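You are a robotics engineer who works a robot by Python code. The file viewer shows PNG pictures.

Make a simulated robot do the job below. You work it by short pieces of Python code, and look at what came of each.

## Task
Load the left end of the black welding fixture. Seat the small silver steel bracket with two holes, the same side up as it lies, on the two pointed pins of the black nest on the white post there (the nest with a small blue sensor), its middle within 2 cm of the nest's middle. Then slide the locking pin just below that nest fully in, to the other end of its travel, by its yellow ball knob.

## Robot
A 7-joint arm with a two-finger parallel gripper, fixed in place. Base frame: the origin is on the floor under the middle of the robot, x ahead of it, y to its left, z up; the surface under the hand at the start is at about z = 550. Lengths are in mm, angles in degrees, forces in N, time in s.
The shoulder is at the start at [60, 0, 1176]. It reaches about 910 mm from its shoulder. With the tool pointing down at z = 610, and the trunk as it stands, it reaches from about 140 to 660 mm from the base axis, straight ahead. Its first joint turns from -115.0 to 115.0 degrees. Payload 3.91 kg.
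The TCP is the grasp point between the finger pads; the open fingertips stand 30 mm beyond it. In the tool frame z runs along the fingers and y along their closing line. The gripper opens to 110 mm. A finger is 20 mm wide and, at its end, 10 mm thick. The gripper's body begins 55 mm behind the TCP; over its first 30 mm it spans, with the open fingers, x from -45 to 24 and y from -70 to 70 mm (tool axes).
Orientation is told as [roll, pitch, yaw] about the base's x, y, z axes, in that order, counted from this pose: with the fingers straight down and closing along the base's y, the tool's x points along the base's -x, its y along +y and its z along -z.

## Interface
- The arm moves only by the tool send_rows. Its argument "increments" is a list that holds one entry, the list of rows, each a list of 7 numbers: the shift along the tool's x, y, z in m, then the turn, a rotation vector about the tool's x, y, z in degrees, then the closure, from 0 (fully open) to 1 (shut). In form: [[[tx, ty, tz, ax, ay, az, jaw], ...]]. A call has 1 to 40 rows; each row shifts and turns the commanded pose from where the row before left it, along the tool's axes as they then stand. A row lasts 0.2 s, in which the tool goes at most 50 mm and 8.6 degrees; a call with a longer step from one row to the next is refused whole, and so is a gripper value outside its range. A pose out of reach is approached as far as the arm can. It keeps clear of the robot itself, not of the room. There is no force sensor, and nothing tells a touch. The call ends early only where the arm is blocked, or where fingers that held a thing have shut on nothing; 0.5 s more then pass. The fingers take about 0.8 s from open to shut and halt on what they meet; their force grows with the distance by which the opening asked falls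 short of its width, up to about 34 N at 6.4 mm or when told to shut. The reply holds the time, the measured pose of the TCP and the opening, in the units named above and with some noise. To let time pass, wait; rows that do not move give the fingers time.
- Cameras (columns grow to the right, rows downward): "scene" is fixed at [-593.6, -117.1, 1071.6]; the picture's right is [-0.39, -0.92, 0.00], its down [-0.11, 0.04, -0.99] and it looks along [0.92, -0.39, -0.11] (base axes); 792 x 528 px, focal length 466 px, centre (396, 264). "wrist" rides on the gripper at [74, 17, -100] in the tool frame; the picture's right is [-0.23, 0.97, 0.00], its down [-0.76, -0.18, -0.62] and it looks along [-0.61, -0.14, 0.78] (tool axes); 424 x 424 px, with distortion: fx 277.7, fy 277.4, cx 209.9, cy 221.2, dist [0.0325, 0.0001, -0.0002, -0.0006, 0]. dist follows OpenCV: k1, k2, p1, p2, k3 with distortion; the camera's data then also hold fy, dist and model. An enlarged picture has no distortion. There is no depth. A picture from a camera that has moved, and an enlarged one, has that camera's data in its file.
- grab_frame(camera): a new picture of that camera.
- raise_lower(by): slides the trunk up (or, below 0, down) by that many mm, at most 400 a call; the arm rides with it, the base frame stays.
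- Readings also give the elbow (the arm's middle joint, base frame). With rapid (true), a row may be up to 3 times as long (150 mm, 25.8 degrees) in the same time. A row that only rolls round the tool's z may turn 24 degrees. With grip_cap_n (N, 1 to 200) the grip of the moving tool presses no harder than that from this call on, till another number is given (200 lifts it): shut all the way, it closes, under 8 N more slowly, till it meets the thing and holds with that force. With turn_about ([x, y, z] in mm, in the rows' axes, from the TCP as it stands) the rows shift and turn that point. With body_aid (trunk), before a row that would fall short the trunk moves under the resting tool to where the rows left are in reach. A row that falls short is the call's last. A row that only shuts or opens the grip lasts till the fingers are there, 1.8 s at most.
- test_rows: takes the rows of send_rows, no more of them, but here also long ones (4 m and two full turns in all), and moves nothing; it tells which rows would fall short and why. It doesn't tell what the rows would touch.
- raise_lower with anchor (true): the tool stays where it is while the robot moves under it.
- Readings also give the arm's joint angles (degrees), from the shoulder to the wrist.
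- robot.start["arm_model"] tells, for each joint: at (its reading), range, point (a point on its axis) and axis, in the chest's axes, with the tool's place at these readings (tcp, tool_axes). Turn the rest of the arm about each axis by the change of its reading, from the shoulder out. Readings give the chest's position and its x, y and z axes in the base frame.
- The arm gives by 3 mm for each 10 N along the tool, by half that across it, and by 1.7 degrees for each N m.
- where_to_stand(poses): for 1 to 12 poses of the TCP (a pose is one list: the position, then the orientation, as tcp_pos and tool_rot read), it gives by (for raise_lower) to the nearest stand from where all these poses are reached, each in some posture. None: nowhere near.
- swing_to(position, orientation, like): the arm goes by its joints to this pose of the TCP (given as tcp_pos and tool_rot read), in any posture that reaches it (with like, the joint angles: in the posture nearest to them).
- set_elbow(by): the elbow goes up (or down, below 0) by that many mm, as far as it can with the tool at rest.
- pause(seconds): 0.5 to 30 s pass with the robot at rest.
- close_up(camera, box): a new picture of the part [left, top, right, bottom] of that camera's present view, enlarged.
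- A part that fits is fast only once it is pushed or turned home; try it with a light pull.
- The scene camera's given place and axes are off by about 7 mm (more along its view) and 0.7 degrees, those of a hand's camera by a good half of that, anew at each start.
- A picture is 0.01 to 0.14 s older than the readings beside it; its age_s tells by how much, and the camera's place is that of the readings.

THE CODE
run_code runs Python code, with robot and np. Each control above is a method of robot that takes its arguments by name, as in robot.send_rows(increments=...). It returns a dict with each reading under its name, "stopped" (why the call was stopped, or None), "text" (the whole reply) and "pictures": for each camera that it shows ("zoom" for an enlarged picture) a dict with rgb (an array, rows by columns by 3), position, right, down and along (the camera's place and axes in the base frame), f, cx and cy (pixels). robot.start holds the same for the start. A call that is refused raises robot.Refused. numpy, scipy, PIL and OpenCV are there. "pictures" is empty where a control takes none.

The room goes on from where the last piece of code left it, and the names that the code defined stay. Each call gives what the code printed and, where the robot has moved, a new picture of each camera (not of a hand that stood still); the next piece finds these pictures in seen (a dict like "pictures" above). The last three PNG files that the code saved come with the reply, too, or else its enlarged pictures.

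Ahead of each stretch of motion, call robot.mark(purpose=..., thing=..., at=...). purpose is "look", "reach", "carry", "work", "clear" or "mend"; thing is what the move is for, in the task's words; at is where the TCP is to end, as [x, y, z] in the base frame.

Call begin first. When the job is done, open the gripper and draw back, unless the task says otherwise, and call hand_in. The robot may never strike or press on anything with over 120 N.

Request:
begin()

```text
The code runs in /workdir/runs/start0.
time_s: 0.0
tcp_pos: [66.4, -505.3, 1318.8]
tool_rot: [0.0, 0.0, 0.0]
finger_gap: 110.2
joint angles: [88.1, 23.9, -1.7, 71.5, 0.7, 84.5, -89.7]
elbow: [65.4, -190.6, 1514.7]
trunk travel left (down, up): [-761.0, 229.0]
chest position: [-0.5, -1.1, 1176.3]
chest axes: [[1.0, -0.0004, -0.0001], [0.0004, 1.0, 0.0001], [0.0001, -0.0001, 1.0]]
at 0 s; pictures: scene, wrist
```

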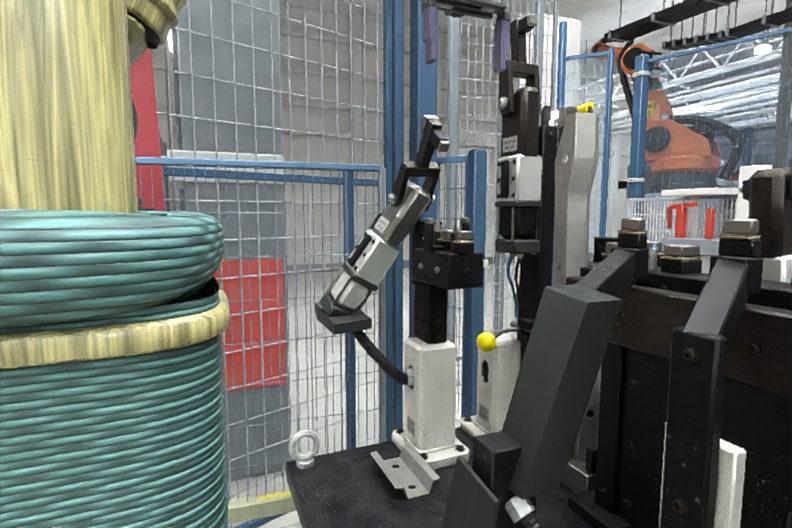

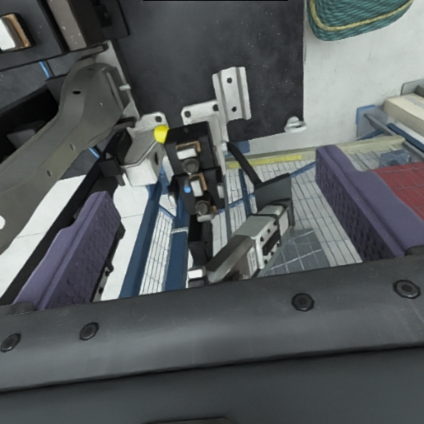

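```python
import numpy as np, cv2
from PIL import Image
s=robot.start
print(s.keys())
print(s['text'])
print(s['arm_model'])
for k,v in s['pictures'].items():
    print(k,{a:b for a,b in v.items() if a!='rgb'})
r=robot.close_up(camera='scene',box=[350,420,482,508]); z1=r['pictures']['zoom']; print({a:b for a,b in z1.items() if a!='rgb'}, z1['rgb'].shape)
r=robot.close_up(camera='scene',box=[390,200,522,288]); z2=r['pictures']['zoom']
r=robot.close_up(camera='scene',box=[430,290,562,378]); z3=r['pictures']['zoom']
```

```text
dict_keys(['stopped', 'text', 'time_s', 'tcp_pos', 'tool_rot', 'finger_gap', 'joint angles', 'elbow', 'trunk travel left (down, up)', 'chest position', 'chest axes', 'pictures', 'arm_model'])
time_s: 0.0
tcp_pos: [66.4, -505.3, 1318.8]
tool_rot: [0.0, 0.0, 0.0]
finger_gap: 110.2
joint angles: [88.1, 23.9, -1.7, 71.5, 0.7, 84.5, -89.7]
elbow: [65.4, -190.6, 1514.7]
trunk travel left (down, up): [-761.0, 229.0]
chest position: [-0.5, -1.1, 1176.3]
chest axes: [[1.0, -0.0004, -0.0001], [0.0004, 1.0, 0.0001], [0.0001, -0.0001, 1.0]]
{'at': [88.11, 23.93, -1.67, 71.54, 0.67, 84.54, -89.66], 'range': [[-112.0, 112.0], [-18.0, 155.0], [-147.0, 147.0], [2.0, 147.0], [-164.0, 164.0], [-115.0, 115.0], [-172.0, 172.0]], 'point': [[59.9, 0.1, -99.8], [59.9, 0.1, 0.2], [61.5, -47.2, 106.8], [65.1, -191.7, 340.1], [66.1, -294.5, 368.0], [67.2, -505.3, 347.9], [67.2, -505.4, 277.9]], 'axis': [[0.0001, -0.0001, -1.0], [0.9995, 0.033, 0.0001], [0.0133, -0.4053, 0.9141], [0.9999, 0.0064, -0.0117], [0.0053, -0.9955, -0.0951], [1.0, 0.0053, -0.0001], [-0.0001, -0.0001, -1.0]], 'slides': [False, False, False, False, False, False, False], 'tcp': [67.2, -505.4, 142.9], 'tool_axes': [[-1.0, 0.0006, 0.0001], [0.0006, 1.0, -0.0001], [-0.0001, -0.0001, -1.0]]}
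scene {'position': array([-593.6, -117.1, 1071.6]), 'right': array([-0.3885, -0.9214,  0.    ]), 'down': array([-0.1056,  0.0445, -0.9934]), 'along': array([ 0.9154, -0.386 , -0.1146]), 'f': 466.4, 'cx': 396.0, 'cy': 264.0, 'age_s': 0.029}
wrist {'position': array([  -6.9, -489.2, 1420. ]), 'right': array([2.281e-01, 9.736e-01, 4.000e-04]), 'down': array([ 0.7614, -0.1787,  0.6232]), 'along': array([ 0.6069, -0.1419, -0.7821]), 'f': 277.7, 'cx': 209.9, 'cy': 221.2, 'fy': 277.4, 'dist': array([ 0.0325,  0.0001, -0.0002, -0.0006,  0.    ]), 'model': 'radial', 'age_s': 0.03}
{'position': array([-593.6, -117.1, 1071.6]), 'right': array([-0.3885, -0.9214,  0.    ]), 'down': array([-0.1056,  0.0445, -0.9934]), 'along': array([ 0.9154, -0.386 , -0.1146]), 'f': 2798.2, 'cx': 276.0, 'cy': -936.0, 'age_s': 0.029} (528, 792, 3)
at 0 s; pictures: 002_zoom.png, 003_zoom.png, 004_zoom.png
```

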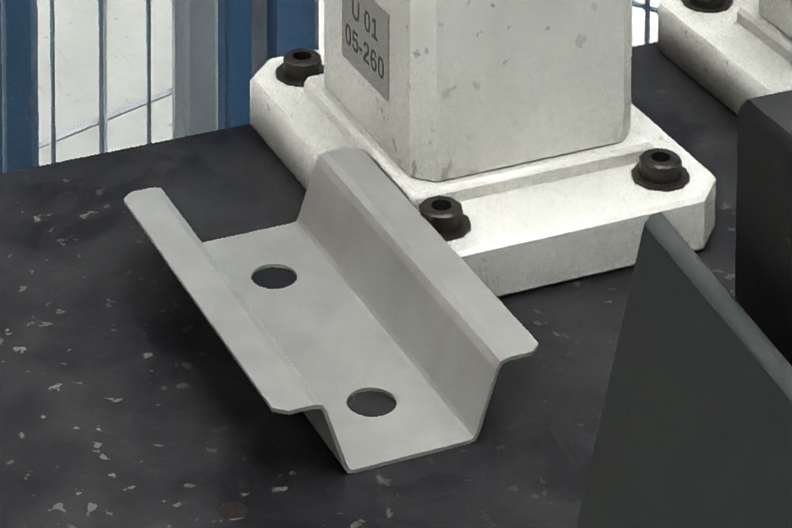

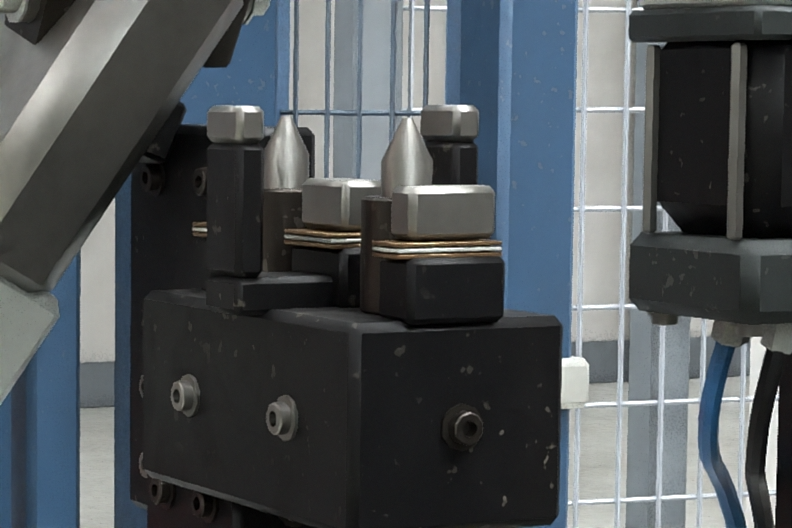

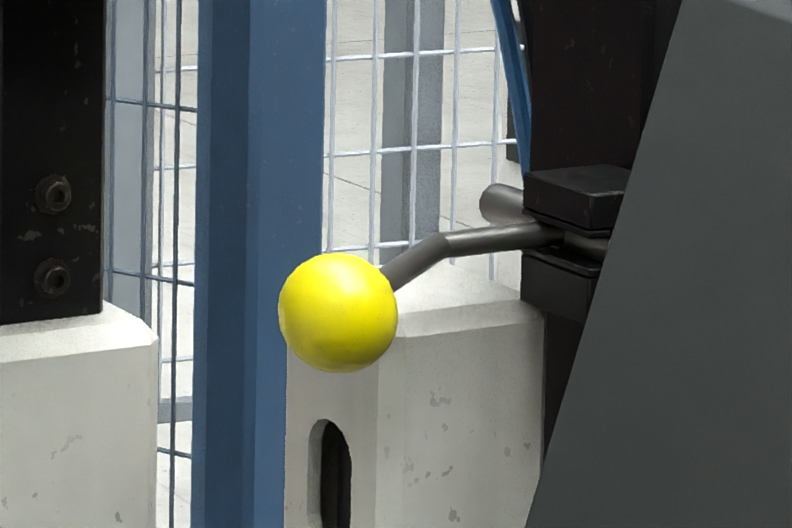

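```python
r=robot.close_up(camera='wrist',box=[190,55,270,135]); w1=r['pictures']['zoom']; print({a:b for a,b in w1.items() if a!='rgb'}, w1['rgb'].shape)
r=robot.close_up(camera='wrist',box=[145,120,255,230]); w2=r['pictures']['zoom']
r=robot.close_up(camera='wrist',box=[80,85,190,195]); w3=r['pictures']['zoom']
```

```text
{'position': array([  -6.9, -489.2, 1420. ]), 'right': array([2.281e-01, 9.736e-01, 4.000e-04]), 'down': array([ 0.7614, -0.1787,  0.6232]), 'along': array([ 0.6069, -0.1419, -0.7821]), 'f': 1476.5, 'cx': 105.5, 'cy': 877.4, 'age_s': 0.03} (424, 424, 3)
at 0 s; pictures: 005_zoom.png, 006_zoom.png, 007_zoom.png
```

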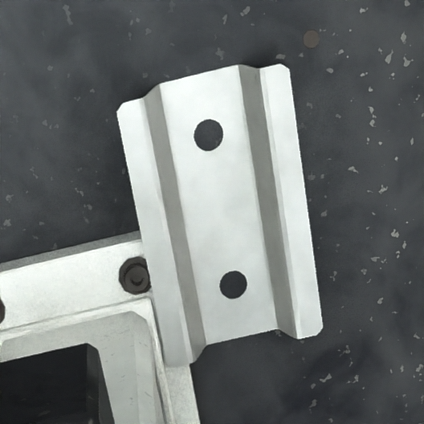

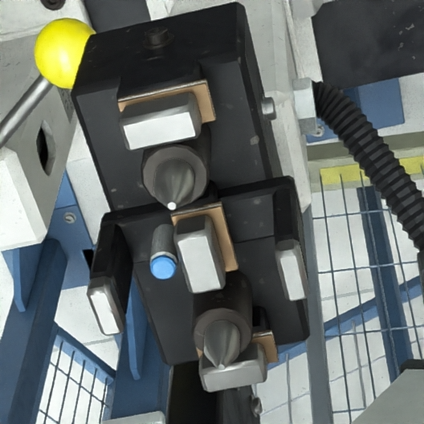

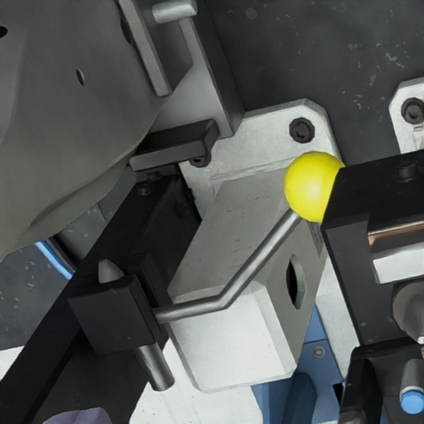

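```python
def ray(p,u,v):
    if 'dist' in p and p.get('dist') is not None:
        K=np.array([[p['f'],0,p['cx']],[0,p.get('fy',p['f']),p['cy']],[0,0,1]])
        x,y=cv2.undistortPoints(np.array([[[u,v]]],float),K,np.array(p['dist']))[0,0]
    else:
        x=(u-p['cx'])/p['f']; y=(v-p['cy'])/p.get('fy',p['f'])
    d=p['along']+x*p['right']+y*p['down']
    return np.array(p['position'],float),d/np.linalg.norm(d)
def tri(*obs):
    A=np.zeros((3,3));b=np.zeros(3);rs=[]
    for p,u,v in obs:
        o,d=ray(p,u,v);M=np.eye(3)-np.outer(d,d);A+=M;b+=M@o;rs.append((o,d,M))
    X=np.linalg.solve(A,b)
    return X.round(1),[round(float(np.linalg.norm(M@(X-o))),1) for o,d,M in rs]
def proj(p,X):
    q=np.array(X,float)-p['position']
    x=q@p['right']/(q@p['along']); y=q@p['down']/(q@p['along'])
    if 'dist' in p:
        k=p['dist'];r2=x*x+y*y;s=1+k[0]*r2+k[1]*r2*r2;x,y=x*s,y*s
    return np.array([p['cx']+p['f']*x,p['cy']+p.get('fy',p['f'])*y])
def onz(p,u,v,z):
    o,d=ray(p,u,v);return (o+d*(z-o[2])/d[2]).round(1)
print('hole near',tri((z1,371,402),(w1,208.5,134.5)))
print('hole far',tri((z1,274,276),(w1,233.5,284.5)))
print('pin near',tri((z2,408,118),(w2,172,206)))
print('pin far',tri((z2,287,115),(w2,221,367)))
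print('knob',tri((z3,338,312),(w3,318,186)))
print('bend',tri((z3,442,245),(w3,222,303)))
print('pin end',tri((z3,494,202),(w3,163,385)))
for n,p in dict(z1=z1,z2=z2,z3=z3,w1=w1,w2=w2,w3=w3).items():
    Image.fromarray(p['rgb']).resize((p['rgb'].shape[1]*2,p['rgb'].shape[0]*2),Image.LANCZOS).save(f'/tmp/{n}.png')
import os;print(os.getcwd(),os.listdir('.'))
```

```text
hole near (array([ 186.4, -477.8,  532.4]), [1.8, 1.8])
hole far (array([ 268.3, -478.2,  532.4]), [1.5, 1.5])
pin near (array([ 180.5, -567.2, 1054.1]), [3.6, 3.6])
pin far (array([ 260.6, -567.4, 1053.8]), [2.9, 2.9])
knob (array([ 199.4, -650.3,  801.4]), [3.2, 3.2])
bend (array([ 256.6, -734. ,  802.5]), [3.6, 3.6])
pin end (array([ 304.4, -794.5,  802.2]), [2.6, 2.6])
/workdir/runs/start0 ['now.json', '.link', '.new', '.mark', '.shown', 'printed.txt', 'pics']
at 0 s; pictures: w1.png, w2.png, w3.png
```

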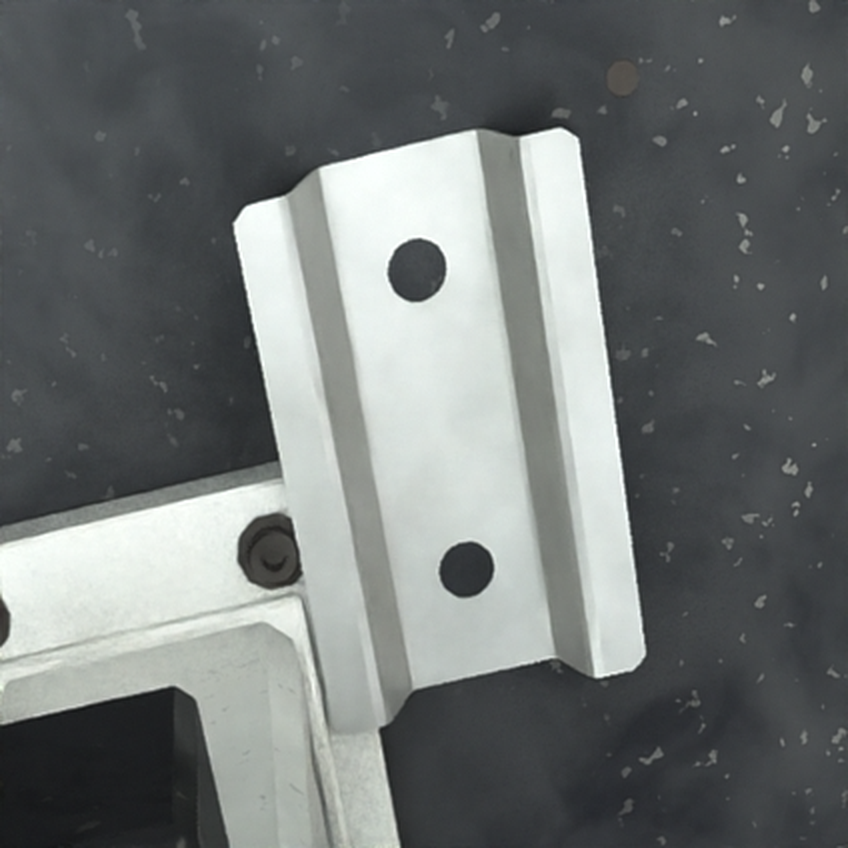

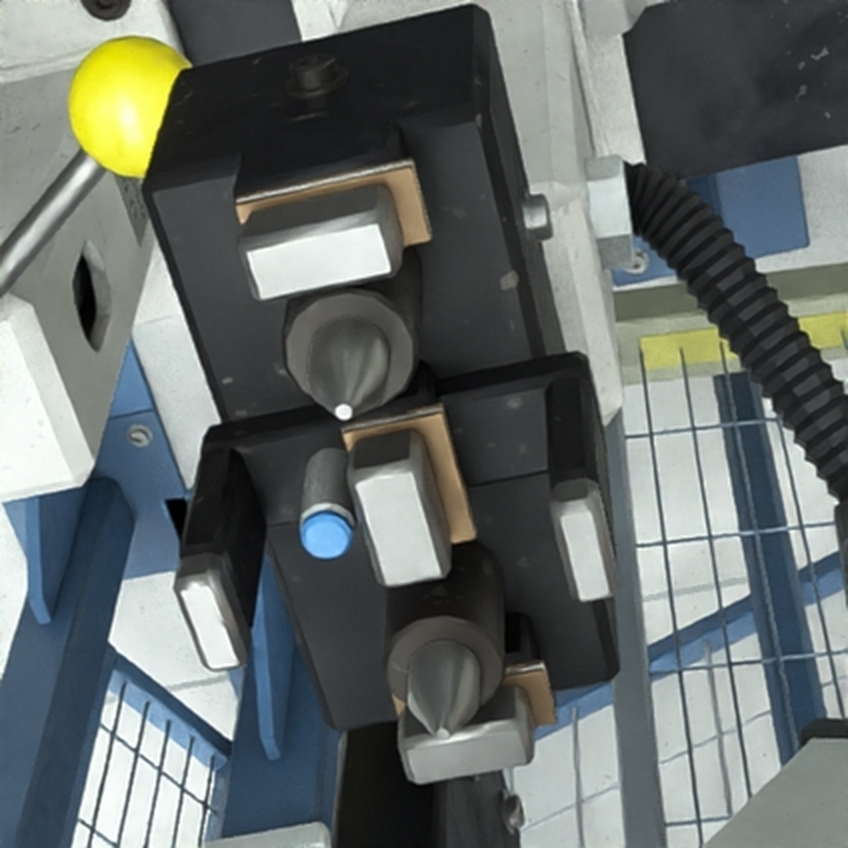

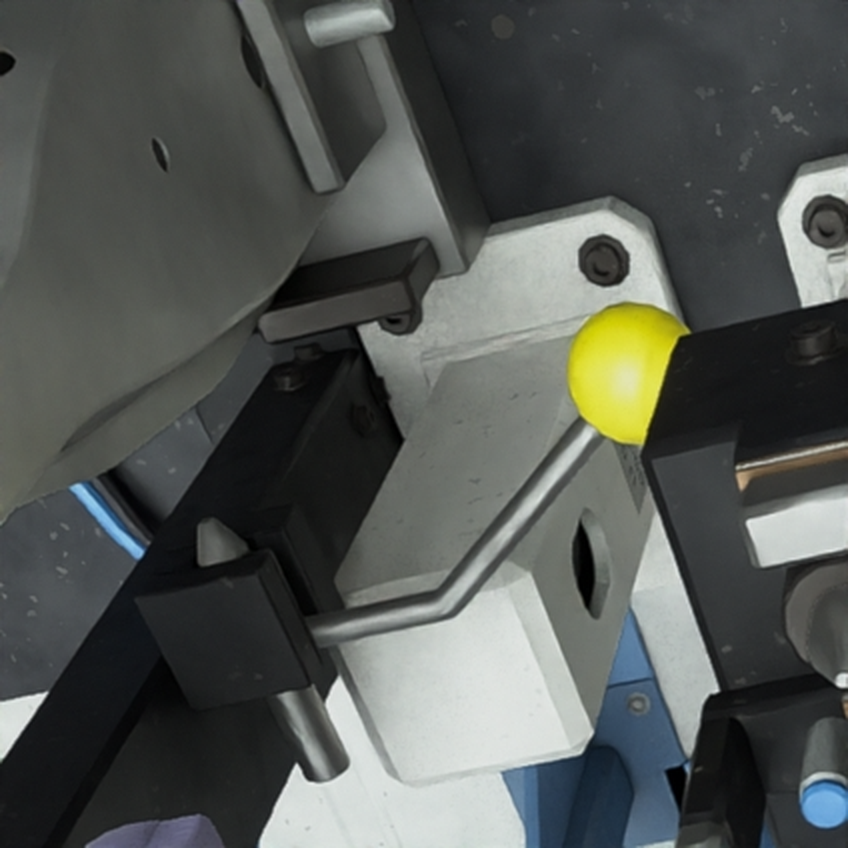

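```python
# bracket corners (wrist px at 2x /2)
pairs={'web near +y':((349,472),(477,130)),'web near -y':((476,441),(320,167)),'web far -y':((298,221),(412,689)),
'fl near +y':((272,409),(579,137)),'fl near -y':((538,345),(234,224)),'fl far +y':((124,198),(646,657)),
'top near +y':((325,406),(520,137)),'top near -y':((499,361),(287,196))}
for k,(a,b) in pairs.items(): print(k,tri((z1,*a),(w1,b[0]/2,b[1]/2)))
pairs={'side +y top':((236,107),(584,548)),'side -y top':((450,106),(207,620)),'pad near':((443,187),(318,262)),'pad mid':((342,180),(403,520))}
for k,(a,b) in pairs.items(): print(k,tri((z2,*a),(w2,b[0]/2,b[1]/2)))
r=robot.close_up(camera='scene',box=[280,90,580,290]); z4=r['pictures']['zoom']
r=robot.close_up(camera='scene',box=[280,270,667,528]); z5=r['pictures']['zoom']
r=robot.close_up(camera='wrist',box=[160,150,310,300]); w4=r['pictures']['zoom']
```

```text
web near +y (array([ 156.7, -456.2,  531.5]), [2.1, 2.1])
web near -y (array([ 155.4, -499.4,  532. ]), [2.7, 2.7])
web far -y (array([ 298.6, -500.4,  532.7]), [1.6, 1.6])
fl near +y (array([ 159.8, -431.4,  556.9]), [1.9, 1.9])
fl near -y (array([ 159. , -523.8,  556.8]), [2.4, 2.4])
fl far +y (array([ 296.8, -432.5,  556.9]), [1.3, 1.3])
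top near +y (array([ 156. , -447. ,  556.4]), [2.6, 2.6])
top near -y (array([ 155.9, -508.4,  556.6]), [2.0, 2.0])
side +y top (array([ 219.5, -527.4, 1057.4]), [2.5, 2.5])
side -y top (array([ 218.9, -606.4, 1056.9]), [3.1, 3.1])
pad near (array([ 158.8, -567.4, 1033.1]), [3.5, 3.5])
pad mid (array([ 219.1, -565.9, 1033.1]), [3.0, 3.0])
at 0 s; pictures: 008_zoom.png, 009_zoom.png, 010_zoom.png
```

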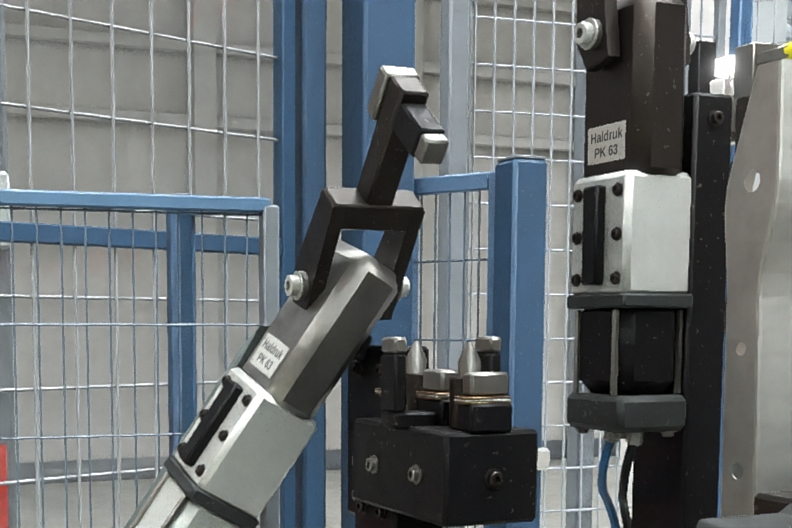

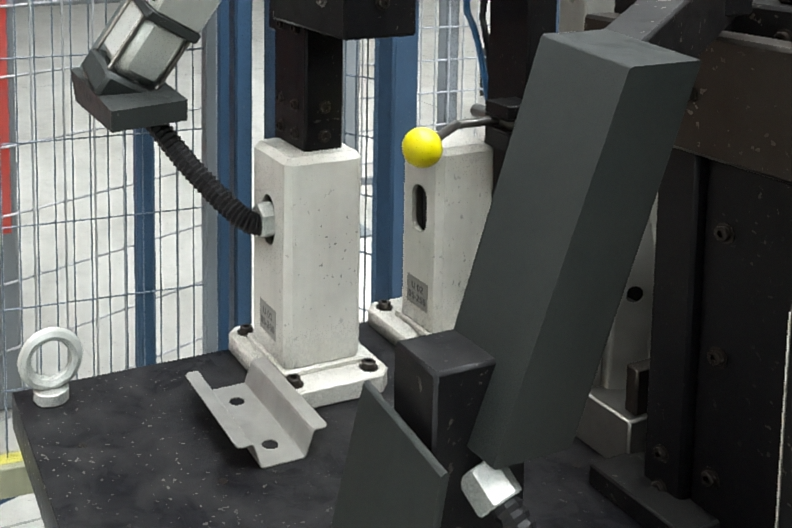

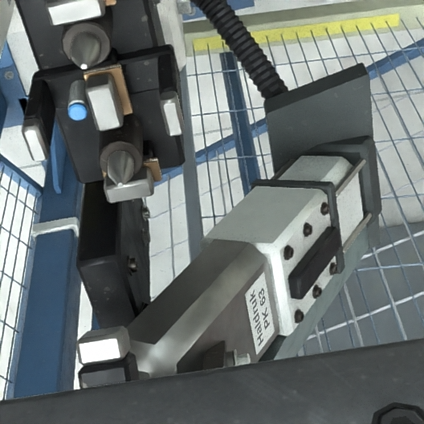

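```python
S=robot.start['pictures']['scene'];W=robot.start['pictures']['wrist']
print('clamp pad',tri((z4,432,149),(w4,100,349)))
print('cyl end corner a',tri((z5,110,131),(w4,364,64)))
print('cyl end corner b',tri((z5,186,120),(w4,264,98)))
print('label',tri((z4,273,357),(w4,258,315)))
print('hose nut',tri((z5,266,218),(w2,305,105)))
print('block top near +y',tri((z2,357,325),(w2,479/2,120/2)))
print('block top near -y',tri((z2,560,318),(w2,147/2,188/2)))
print('block bot near +y',tri((z5,345,38),(w2,480/2,5/2)))
print('bolt base',tri((z1,441,205),(w1,272/2,553/2)))
print('eye',tri((z5,50,358),(W,295,124)))
print('block2 top corner',tri((z3,590,197),(w3,262/2,565/2)))
print('block2 top corner far',tri((z3,526,173),(w3,312/2,682/2)))
print('rod root',tri((z3,552,234),(w3,315/2,632/2)))
r=robot.close_up(camera='wrist',box=[0,0,212,212]); w5=r['pictures']['zoom']
r=robot.close_up(camera='wrist',box=[212,0,424,212]); w6=r['pictures']['zoom']
r=robot.close_up(camera='scene',box=[380,0,560,120]); z6=r['pictures']['zoom']
```

```text
clamp pad (array([ 238.6, -567.3, 1197.2]), [2.7, 2.7])
cyl end corner a (array([ 364.4, -375.2,  806. ]), [0.0, 0.0])
cyl end corner b (array([ 379. , -465.4,  805.4]), [0.2, 0.2])
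label (array([ 405.3, -504.3, 1038.4]), [2.7, 2.7])
hose nut (array([ 303.2, -525.2,  710.9]), [3.0, 3.0])
block top near +y (array([ 154.1, -534.8,  992. ]), [3.7, 3.7])
block top near -y (array([ 152.4, -606.2,  991.3]), [4.1, 4.1])
block bot near +y (array([ 152.7, -533.9,  928.3]), [2.9, 2.9])
bolt base (array([ 242.7, -531.2,  560.5]), [1.5, 1.5])
eye (array([ 340.8, -304.2,  578.8]), [2.6, 2.6])
block2 top corner (array([ 221.9, -773.3,  824.7]), [3.7, 3.7])
block2 top corner far (array([ 261.8, -775.3,  824.9]), [3.7, 3.7])
rod root (array([ 254.4, -779.5,  802.4]), [6.1, 6.1])
at 0 s; pictures: 011_zoom.png, 012_zoom.png, 013_zoom.png
```

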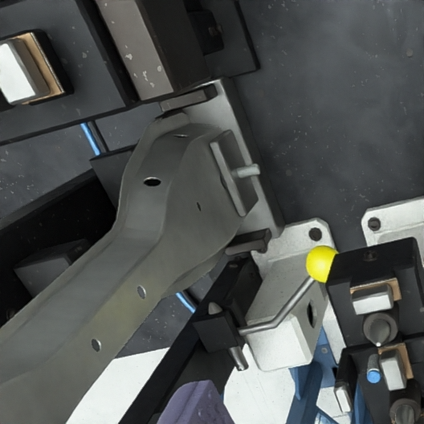

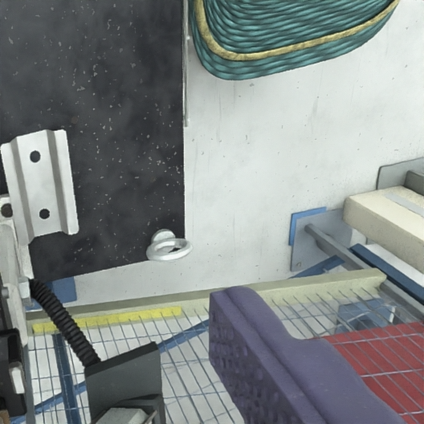

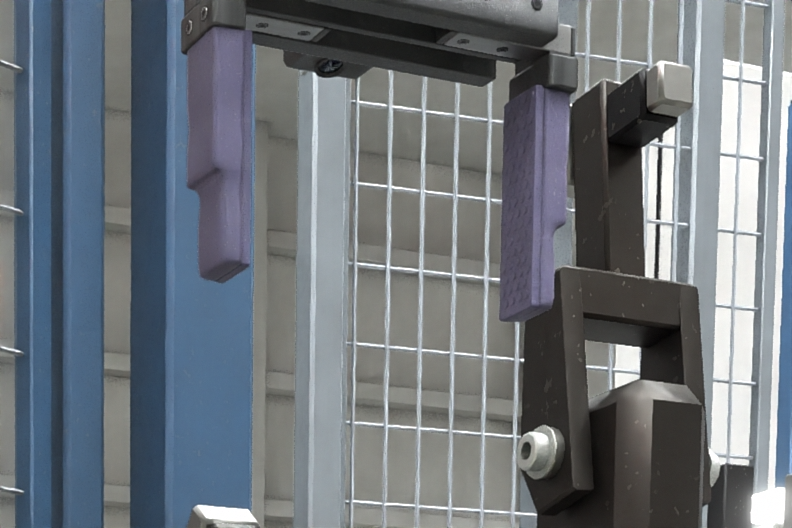

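```python
from scipy.spatial.transform import Rotation as Ro, Slerp
from scipy.interpolate import PchipInterpolator, CubicSpline
R0=np.diag([-1.,1,-1])
def RM(rpy): return Ro.from_euler('xyz',rpy,degrees=True).as_matrix()@R0
cmd={'p':np.array(robot.start['tcp_pos'],float),'r':np.array(robot.start['tool_rot'],float)}
def path(wps,step=40,astep=7,ease=True,start=None):
    st=start or (cmd['p'],cmd['r'])
    P=np.array([np.r_[st[0],st[1]]]+[np.r_[p,r] for p,r in wps],float)
    d=np.maximum(np.linalg.norm(np.diff(P[:,:3],axis=0),axis=1)/step,np.linalg.norm(np.diff(P[:,3:],axis=0),axis=1)/astep)
    s=np.r_[0,np.cumsum(d)]
    f=PchipInterpolator(s,P,axis=0)
    n=max(1,int(np.ceil(s[-1])))
    w=np.ones(n)
    if ease and n>=2: w=np.r_[0.5,np.ones(n-1),0.5]
    t=np.cumsum(w)/w.sum()*s[-1]
    return [(q[:3],q[3:]) for q in f(t)]
def rows(poses,jaw,start=None):
    p,r=start or (cmd['p'],cmd['r']); R=RM(r); out=[]
    J=np.broadcast_to(jaw,(len(poses),))
    for (q,e),j in zip(poses,J):
        R2=RM(e); out.append([*map(float,R.T@(np.array(q)-p)/1000),*map(float,Ro.from_matrix(R.T@R2).as_rotvec(degrees=True)),float(j)]); p,R=np.array(q,float),R2
    return out
log=[]
def go(poses,jaw,**kw):
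    r=robot.send_rows(increments=[rows(poses,jaw)],**kw)
    cmd['p'],cmd['r']=np.array(poses[-1][0],float),np.array(poses[-1][1],float)
    print('cmd',cmd['p'].round(1),cmd['r'].round(1));print(r['text']);log.append(r);return r
P1=path([((72,-485,1000),(0,-14,0)),((90,-478,830),(0,-22,0)),((155,-478,660),(0,-22,0)),((191,-478,571),(0,-22,0))],step=45)
print(robot.test_rows(increments=[rows(P1,0)])['text'])
print(robot.where_to_stand(poses=[[191,-478,571,0,-22,0],[184,-567,1073,0,-22,0],[184,-567,1110,0,-22,0],[199,-650,801,0,-40,0]])['text'])
for a in [(752,182),(740,349),(737,470)]:
    for b in [(96,345),(141,292),(199,207)]:
        print(a,b,tri((z4,*a),(w5,*b)))
r=robot.close_up(camera='scene',box=[460,440,592,528]); z7=r['pictures']['zoom']
r=robot.close_up(camera='scene',box=[340,330,472,418]); z8=r['pictures']['zoom']
```

```text
every row is in reach
by: -100.0
(752, 182) (96, 345) (array([  83.5, -707. , 1156.5]), [22.0, 22.0])
(752, 182) (141, 292) (array([  58.9, -675.6, 1152. ]), [28.6, 28.6])
(752, 182) (199, 207) (array([  23.8, -634.5, 1146.6]), [35.1, 35.1])
(740, 349) (96, 345) (array([ 136.6, -773.8, 1046.8]), [4.3, 4.3])
(740, 349) (141, 292) (array([ 101. , -728.3, 1046. ]), [14.3, 14.3])
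(740, 349) (199, 207) (array([  50.8, -669.4, 1046.7]), [24.2, 24.2])
(737, 470) (96, 345) (array([ 180.8, -833.1,  951. ]), [9.2, 9.2])
(737, 470) (141, 292) (array([ 134.9, -774.3,  955.7]), [4.1, 4.1])
(737, 470) (199, 207) (array([  71.4, -699.1,  964.8]), [17.2, 17.2])
at 0 s; pictures: scene, wrist, 016_zoom.png, 017_zoom.png
```

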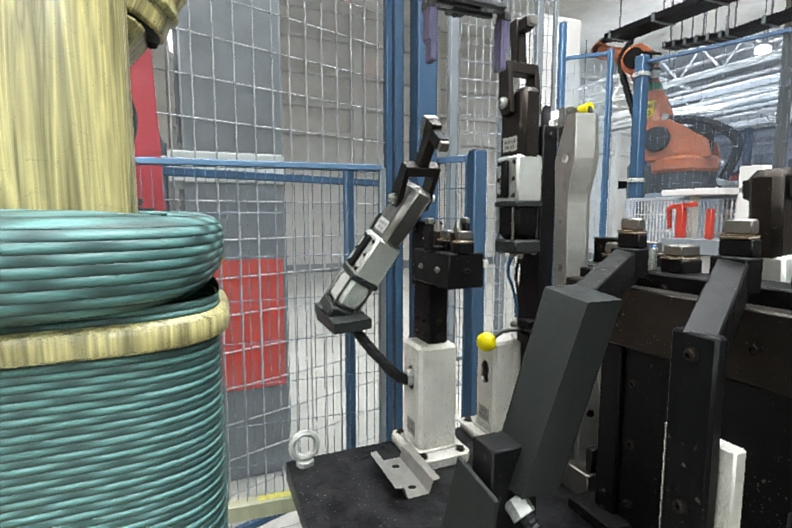

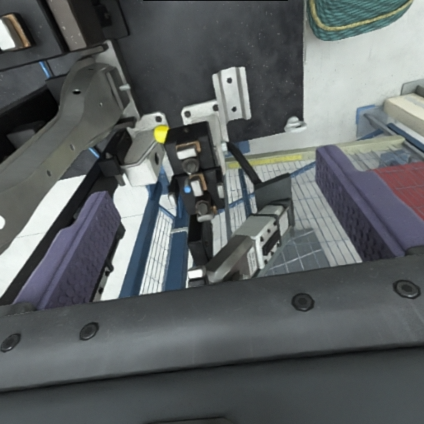

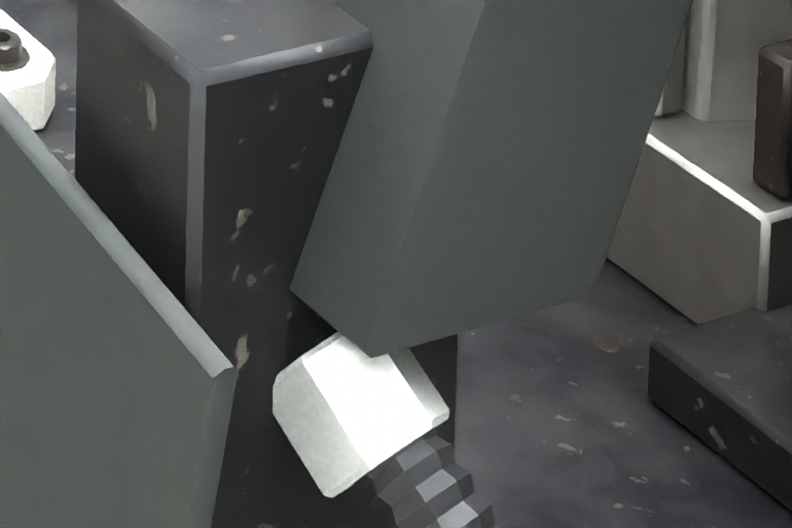

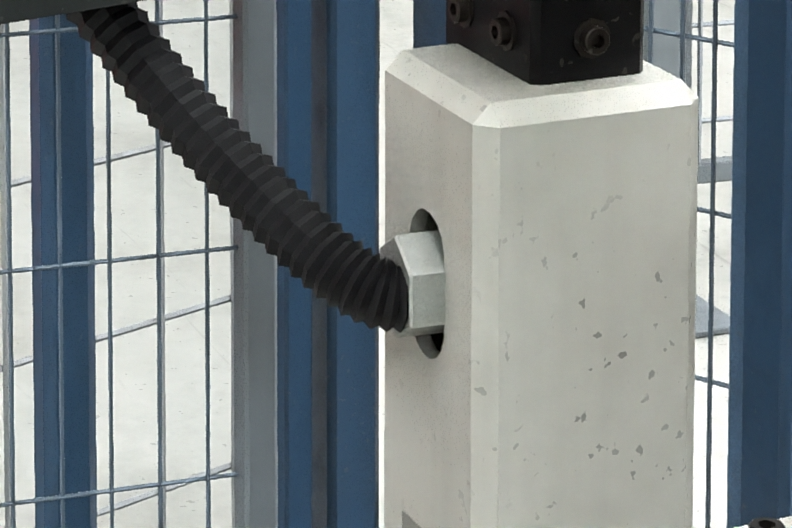

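```python
zf0=robot.close_up(camera='scene',box=[400,0,532,88])['pictures']['zoom']
robot.mark(purpose='reach',thing='small silver steel bracket',at=[191,-478,575])
r=robot.raise_lower(by=-150);print(r['text']);log.append(r)
cmd['p']=cmd['p']+[0,0,-150]
Wb=robot.grab_frame(camera='wrist')['pictures']['wrist']
def cu(P,X,half,cam='wrist'):
    u,v=proj(P,X)
    if cam=='wrist':
        u=np.clip(u,half,424-half);v=np.clip(v,half,424-half);b=[u-half,v-half,u+half,v+half]
    else:
        u=np.clip(u,half*1.5,792-half*1.5);v=np.clip(v,half,528-half);b=[u-half*1.5,v-half,u+half*1.5,v+half]
    return robot.close_up(camera=cam,box=[int(round(x)) for x in b])['pictures']['zoom']
def save(p,n,k=2): Image.fromarray(p['rgb']).resize((p['rgb'].shape[1]*k,p['rgb'].shape[0]*k),Image.LANCZOS).save(f'/tmp/{n}.png')
b1=cu(Wb,[227,-478,545],42);b2=cu(Wb,[220,-567,1040],60);b3=cu(Wb,[225,-740,802],62)
save(b1,'b1');save(b2,'b2');save(b3,'b3')
```

```text
time_s: 2.4
tcp_pos: [67.6, -505.8, 1168.8]
tool_rot: [0.0, 0.0, 0.0]
finger_gap: 110.2
joint angles: [88.1, 24.0, -1.7, 71.5, 0.7, 84.5, -89.7]
elbow: [63.3, -190.4, 1365.9]
trunk travel left (down, up): [-611.0, 379.0]
chest position: [0.3, -0.3, 1025.6]
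chest axes: [[1.0, -0.0004, -0.0001], [0.0004, 1.0, 0.0], [0.0001, 0.0, 1.0]]
at 2 s; pictures: scene, wrist, b1.png, b2.png, b3.png
```

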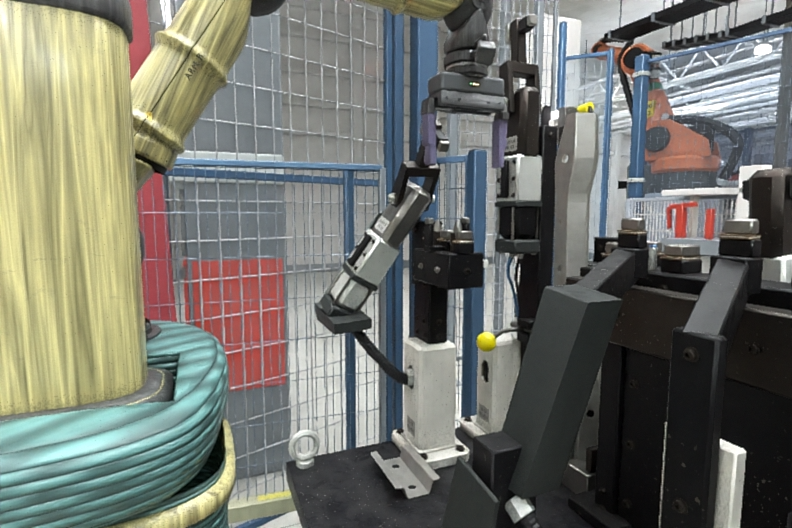

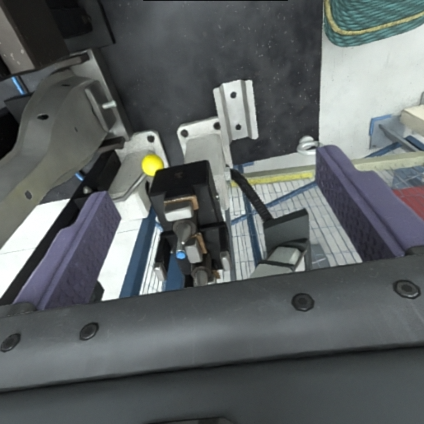

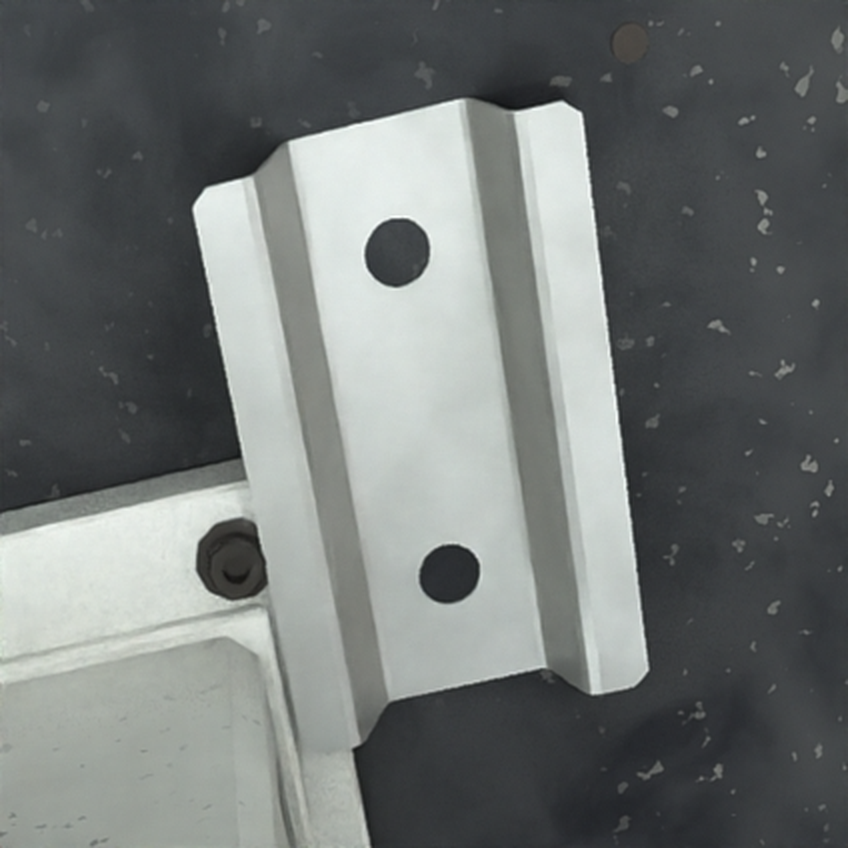

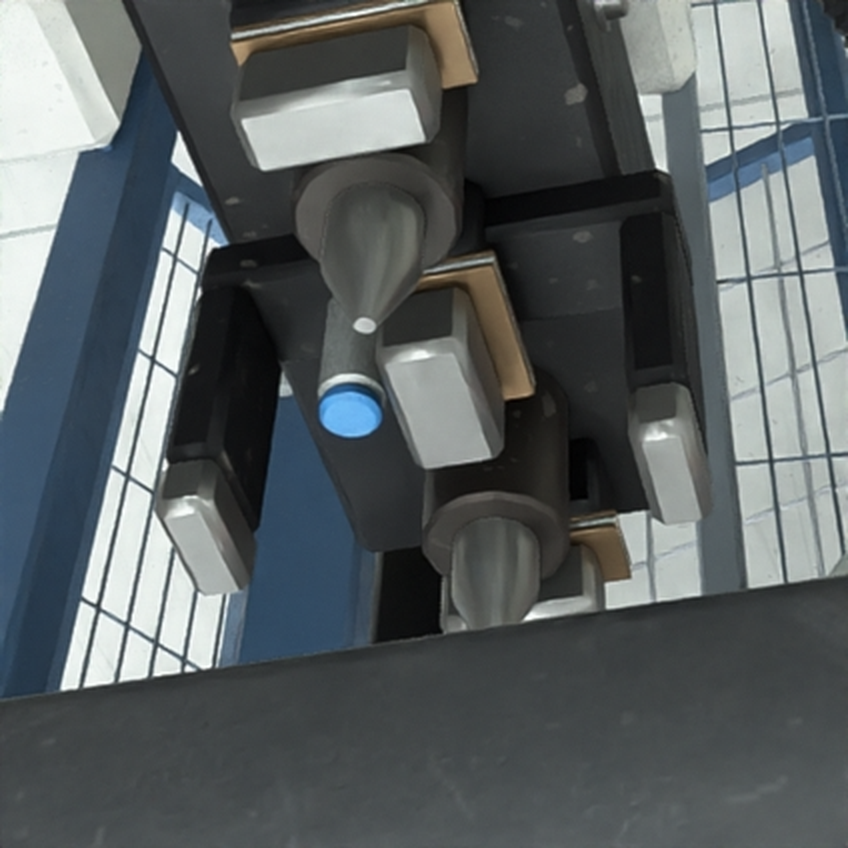

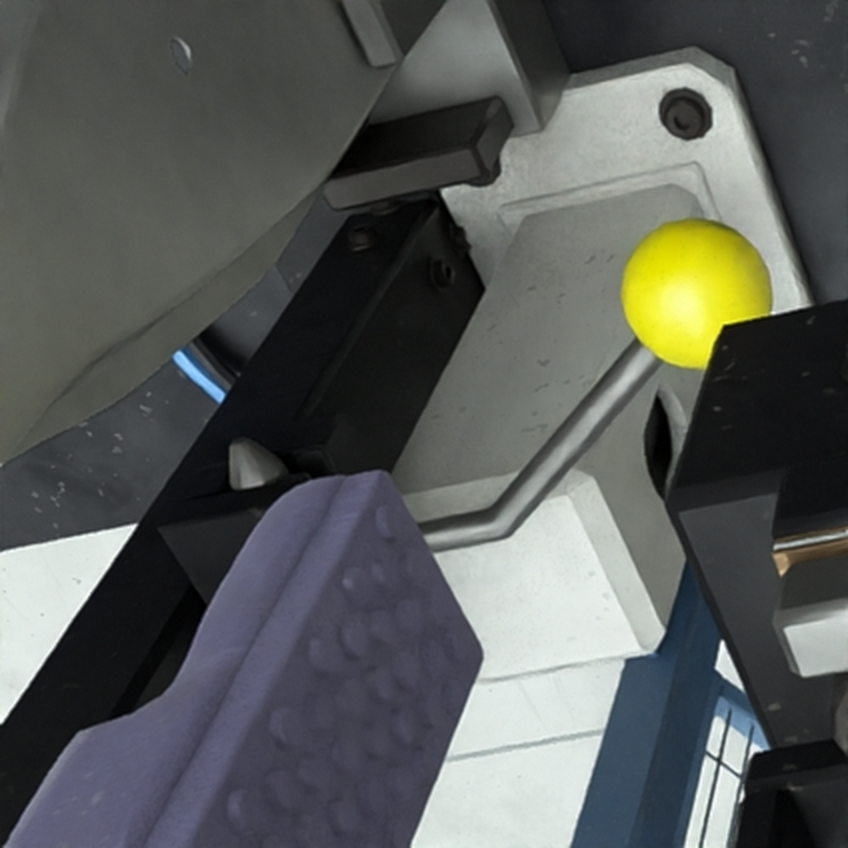

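```python
zf1=robot.close_up(camera='scene',box=[400,90,532,178])['pictures']['zoom']
zg=robot.close_up(camera='scene',box=[340,0,604,176])['pictures']['zoom']
def toolpts(r,pts):
    return np.array(r['tcp_pos'])+np.array(pts,float)@RM(r['tool_rot']).T
tips=[[10,55,30],[-10,55,30],[10,-55,30],[-10,-55,30]]
for X in toolpts(log[0],tips): print(X,proj(zf1,X).round(),(proj(b3,X)*2).round(),proj(Wb,X).round(1))
print(tri((w2,172,206),(b2,365/2,325/2)),tri((w1,208.5,134.5),(b1,397/2,252/2)))
P1=path([((72,-488,1020),(0,-10,0)),((78,-480,880),(0,-20,0)),((155,-478,660),(0,-22,0)),((191,-478,571),(0,-22,0))],step=45)
print(robot.test_rows(increments=[rows(P1,0)])['text'])
```

```text
[  57.6 -450.8 1138.8] [189. 457.] [1833.  103.] [319.3 136.8]
[  77.6 -450.8 1138.8] [154. 464.] [1831.  346.] [318.8 172.7]
[  57.6 -560.8 1138.8] [550. 472.] [407. 411.] [110.1 182.1]
[  77.6 -560.8 1138.8] [509. 478.] [511. 608.] [125.5 211. ]
(array([ 180. , -563.1, 1058.8]), [0.1, 0.1]) (array([ 174.7, -477.7,  590.2]), [0.5, 0.5])
every row is in reach
at 2 s; pictures: scene, wrist, 026_zoom.png, 027_zoom.png
```

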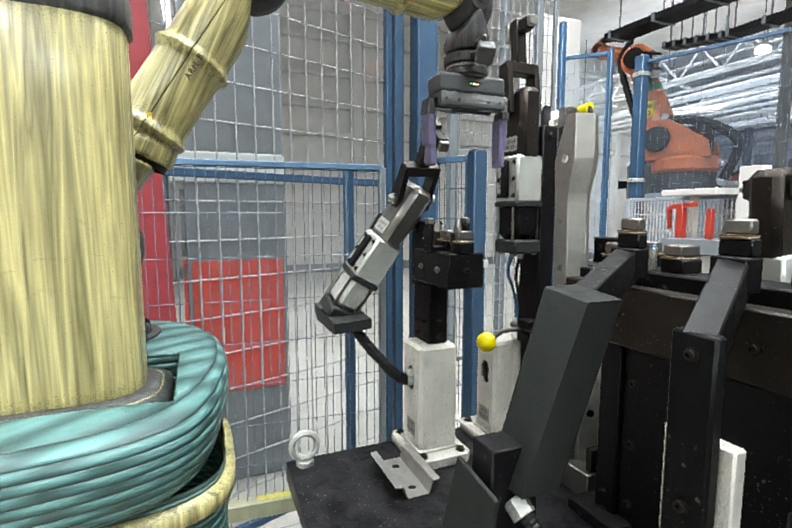

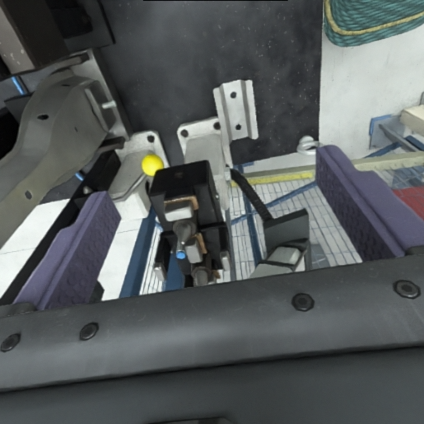

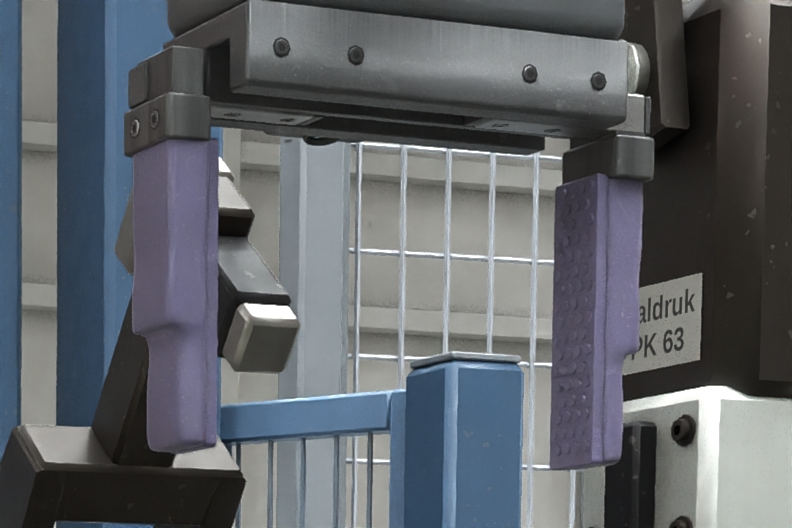

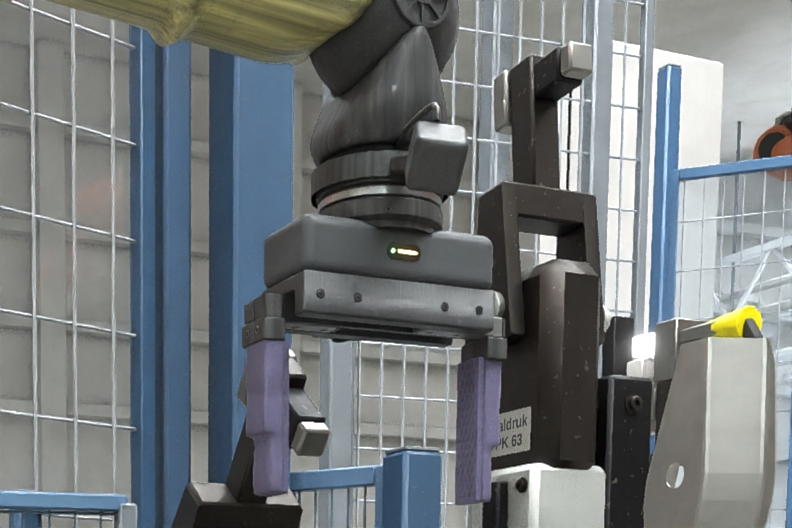

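```python
cmd['p']=np.array([67.2,-505.6,1168.8])
robot.mark(purpose='reach',thing='small silver steel bracket',at=[191,-478,575])
r=go(path([((72,-488,1020),(0,-11,0)),((84,-478,830),(0,-22,0))],step=45),0)
Wc=robot.grab_frame(camera='wrist')['pictures']['wrist']
c1=cu(Wc,[227,-478,545],65);c3=cu(Wc,[225,-720,802],75)
zf2=cu(S,np.array(r['tcp_pos'])+[0,0,20],50,'scene')
save(c1,'c1');save(c3,'c3');save(zf2,'zf2',1)
```

```text
cmd [  84. -478.  830.] [  0. -22.   0.]
time_s: 4.7
tcp_pos: [81.4, -478.6, 830.7]
tool_rot: [0.1, -22.0, -0.5]
finger_gap: 110.2
joint angles: [100.4, 44.7, 5.3, 106.9, 32.3, 35.5, -123.7]
elbow: [9.6, -295.1, 1276.1]
joints allow a turn about the tool's z of: [320.0, -60.0]
trunk travel left (down, up): [-611.0, 379.0]
chest position: [-2.6, -0.0, 1026.7]
chest axes: [[1.0, -0.001, 0.0007], [0.001, 1.0, 0.0001], [-0.0007, -0.0001, 1.0]]
at 5 s; pictures: scene, wrist, c1.png, c3.png, zf2.png
```

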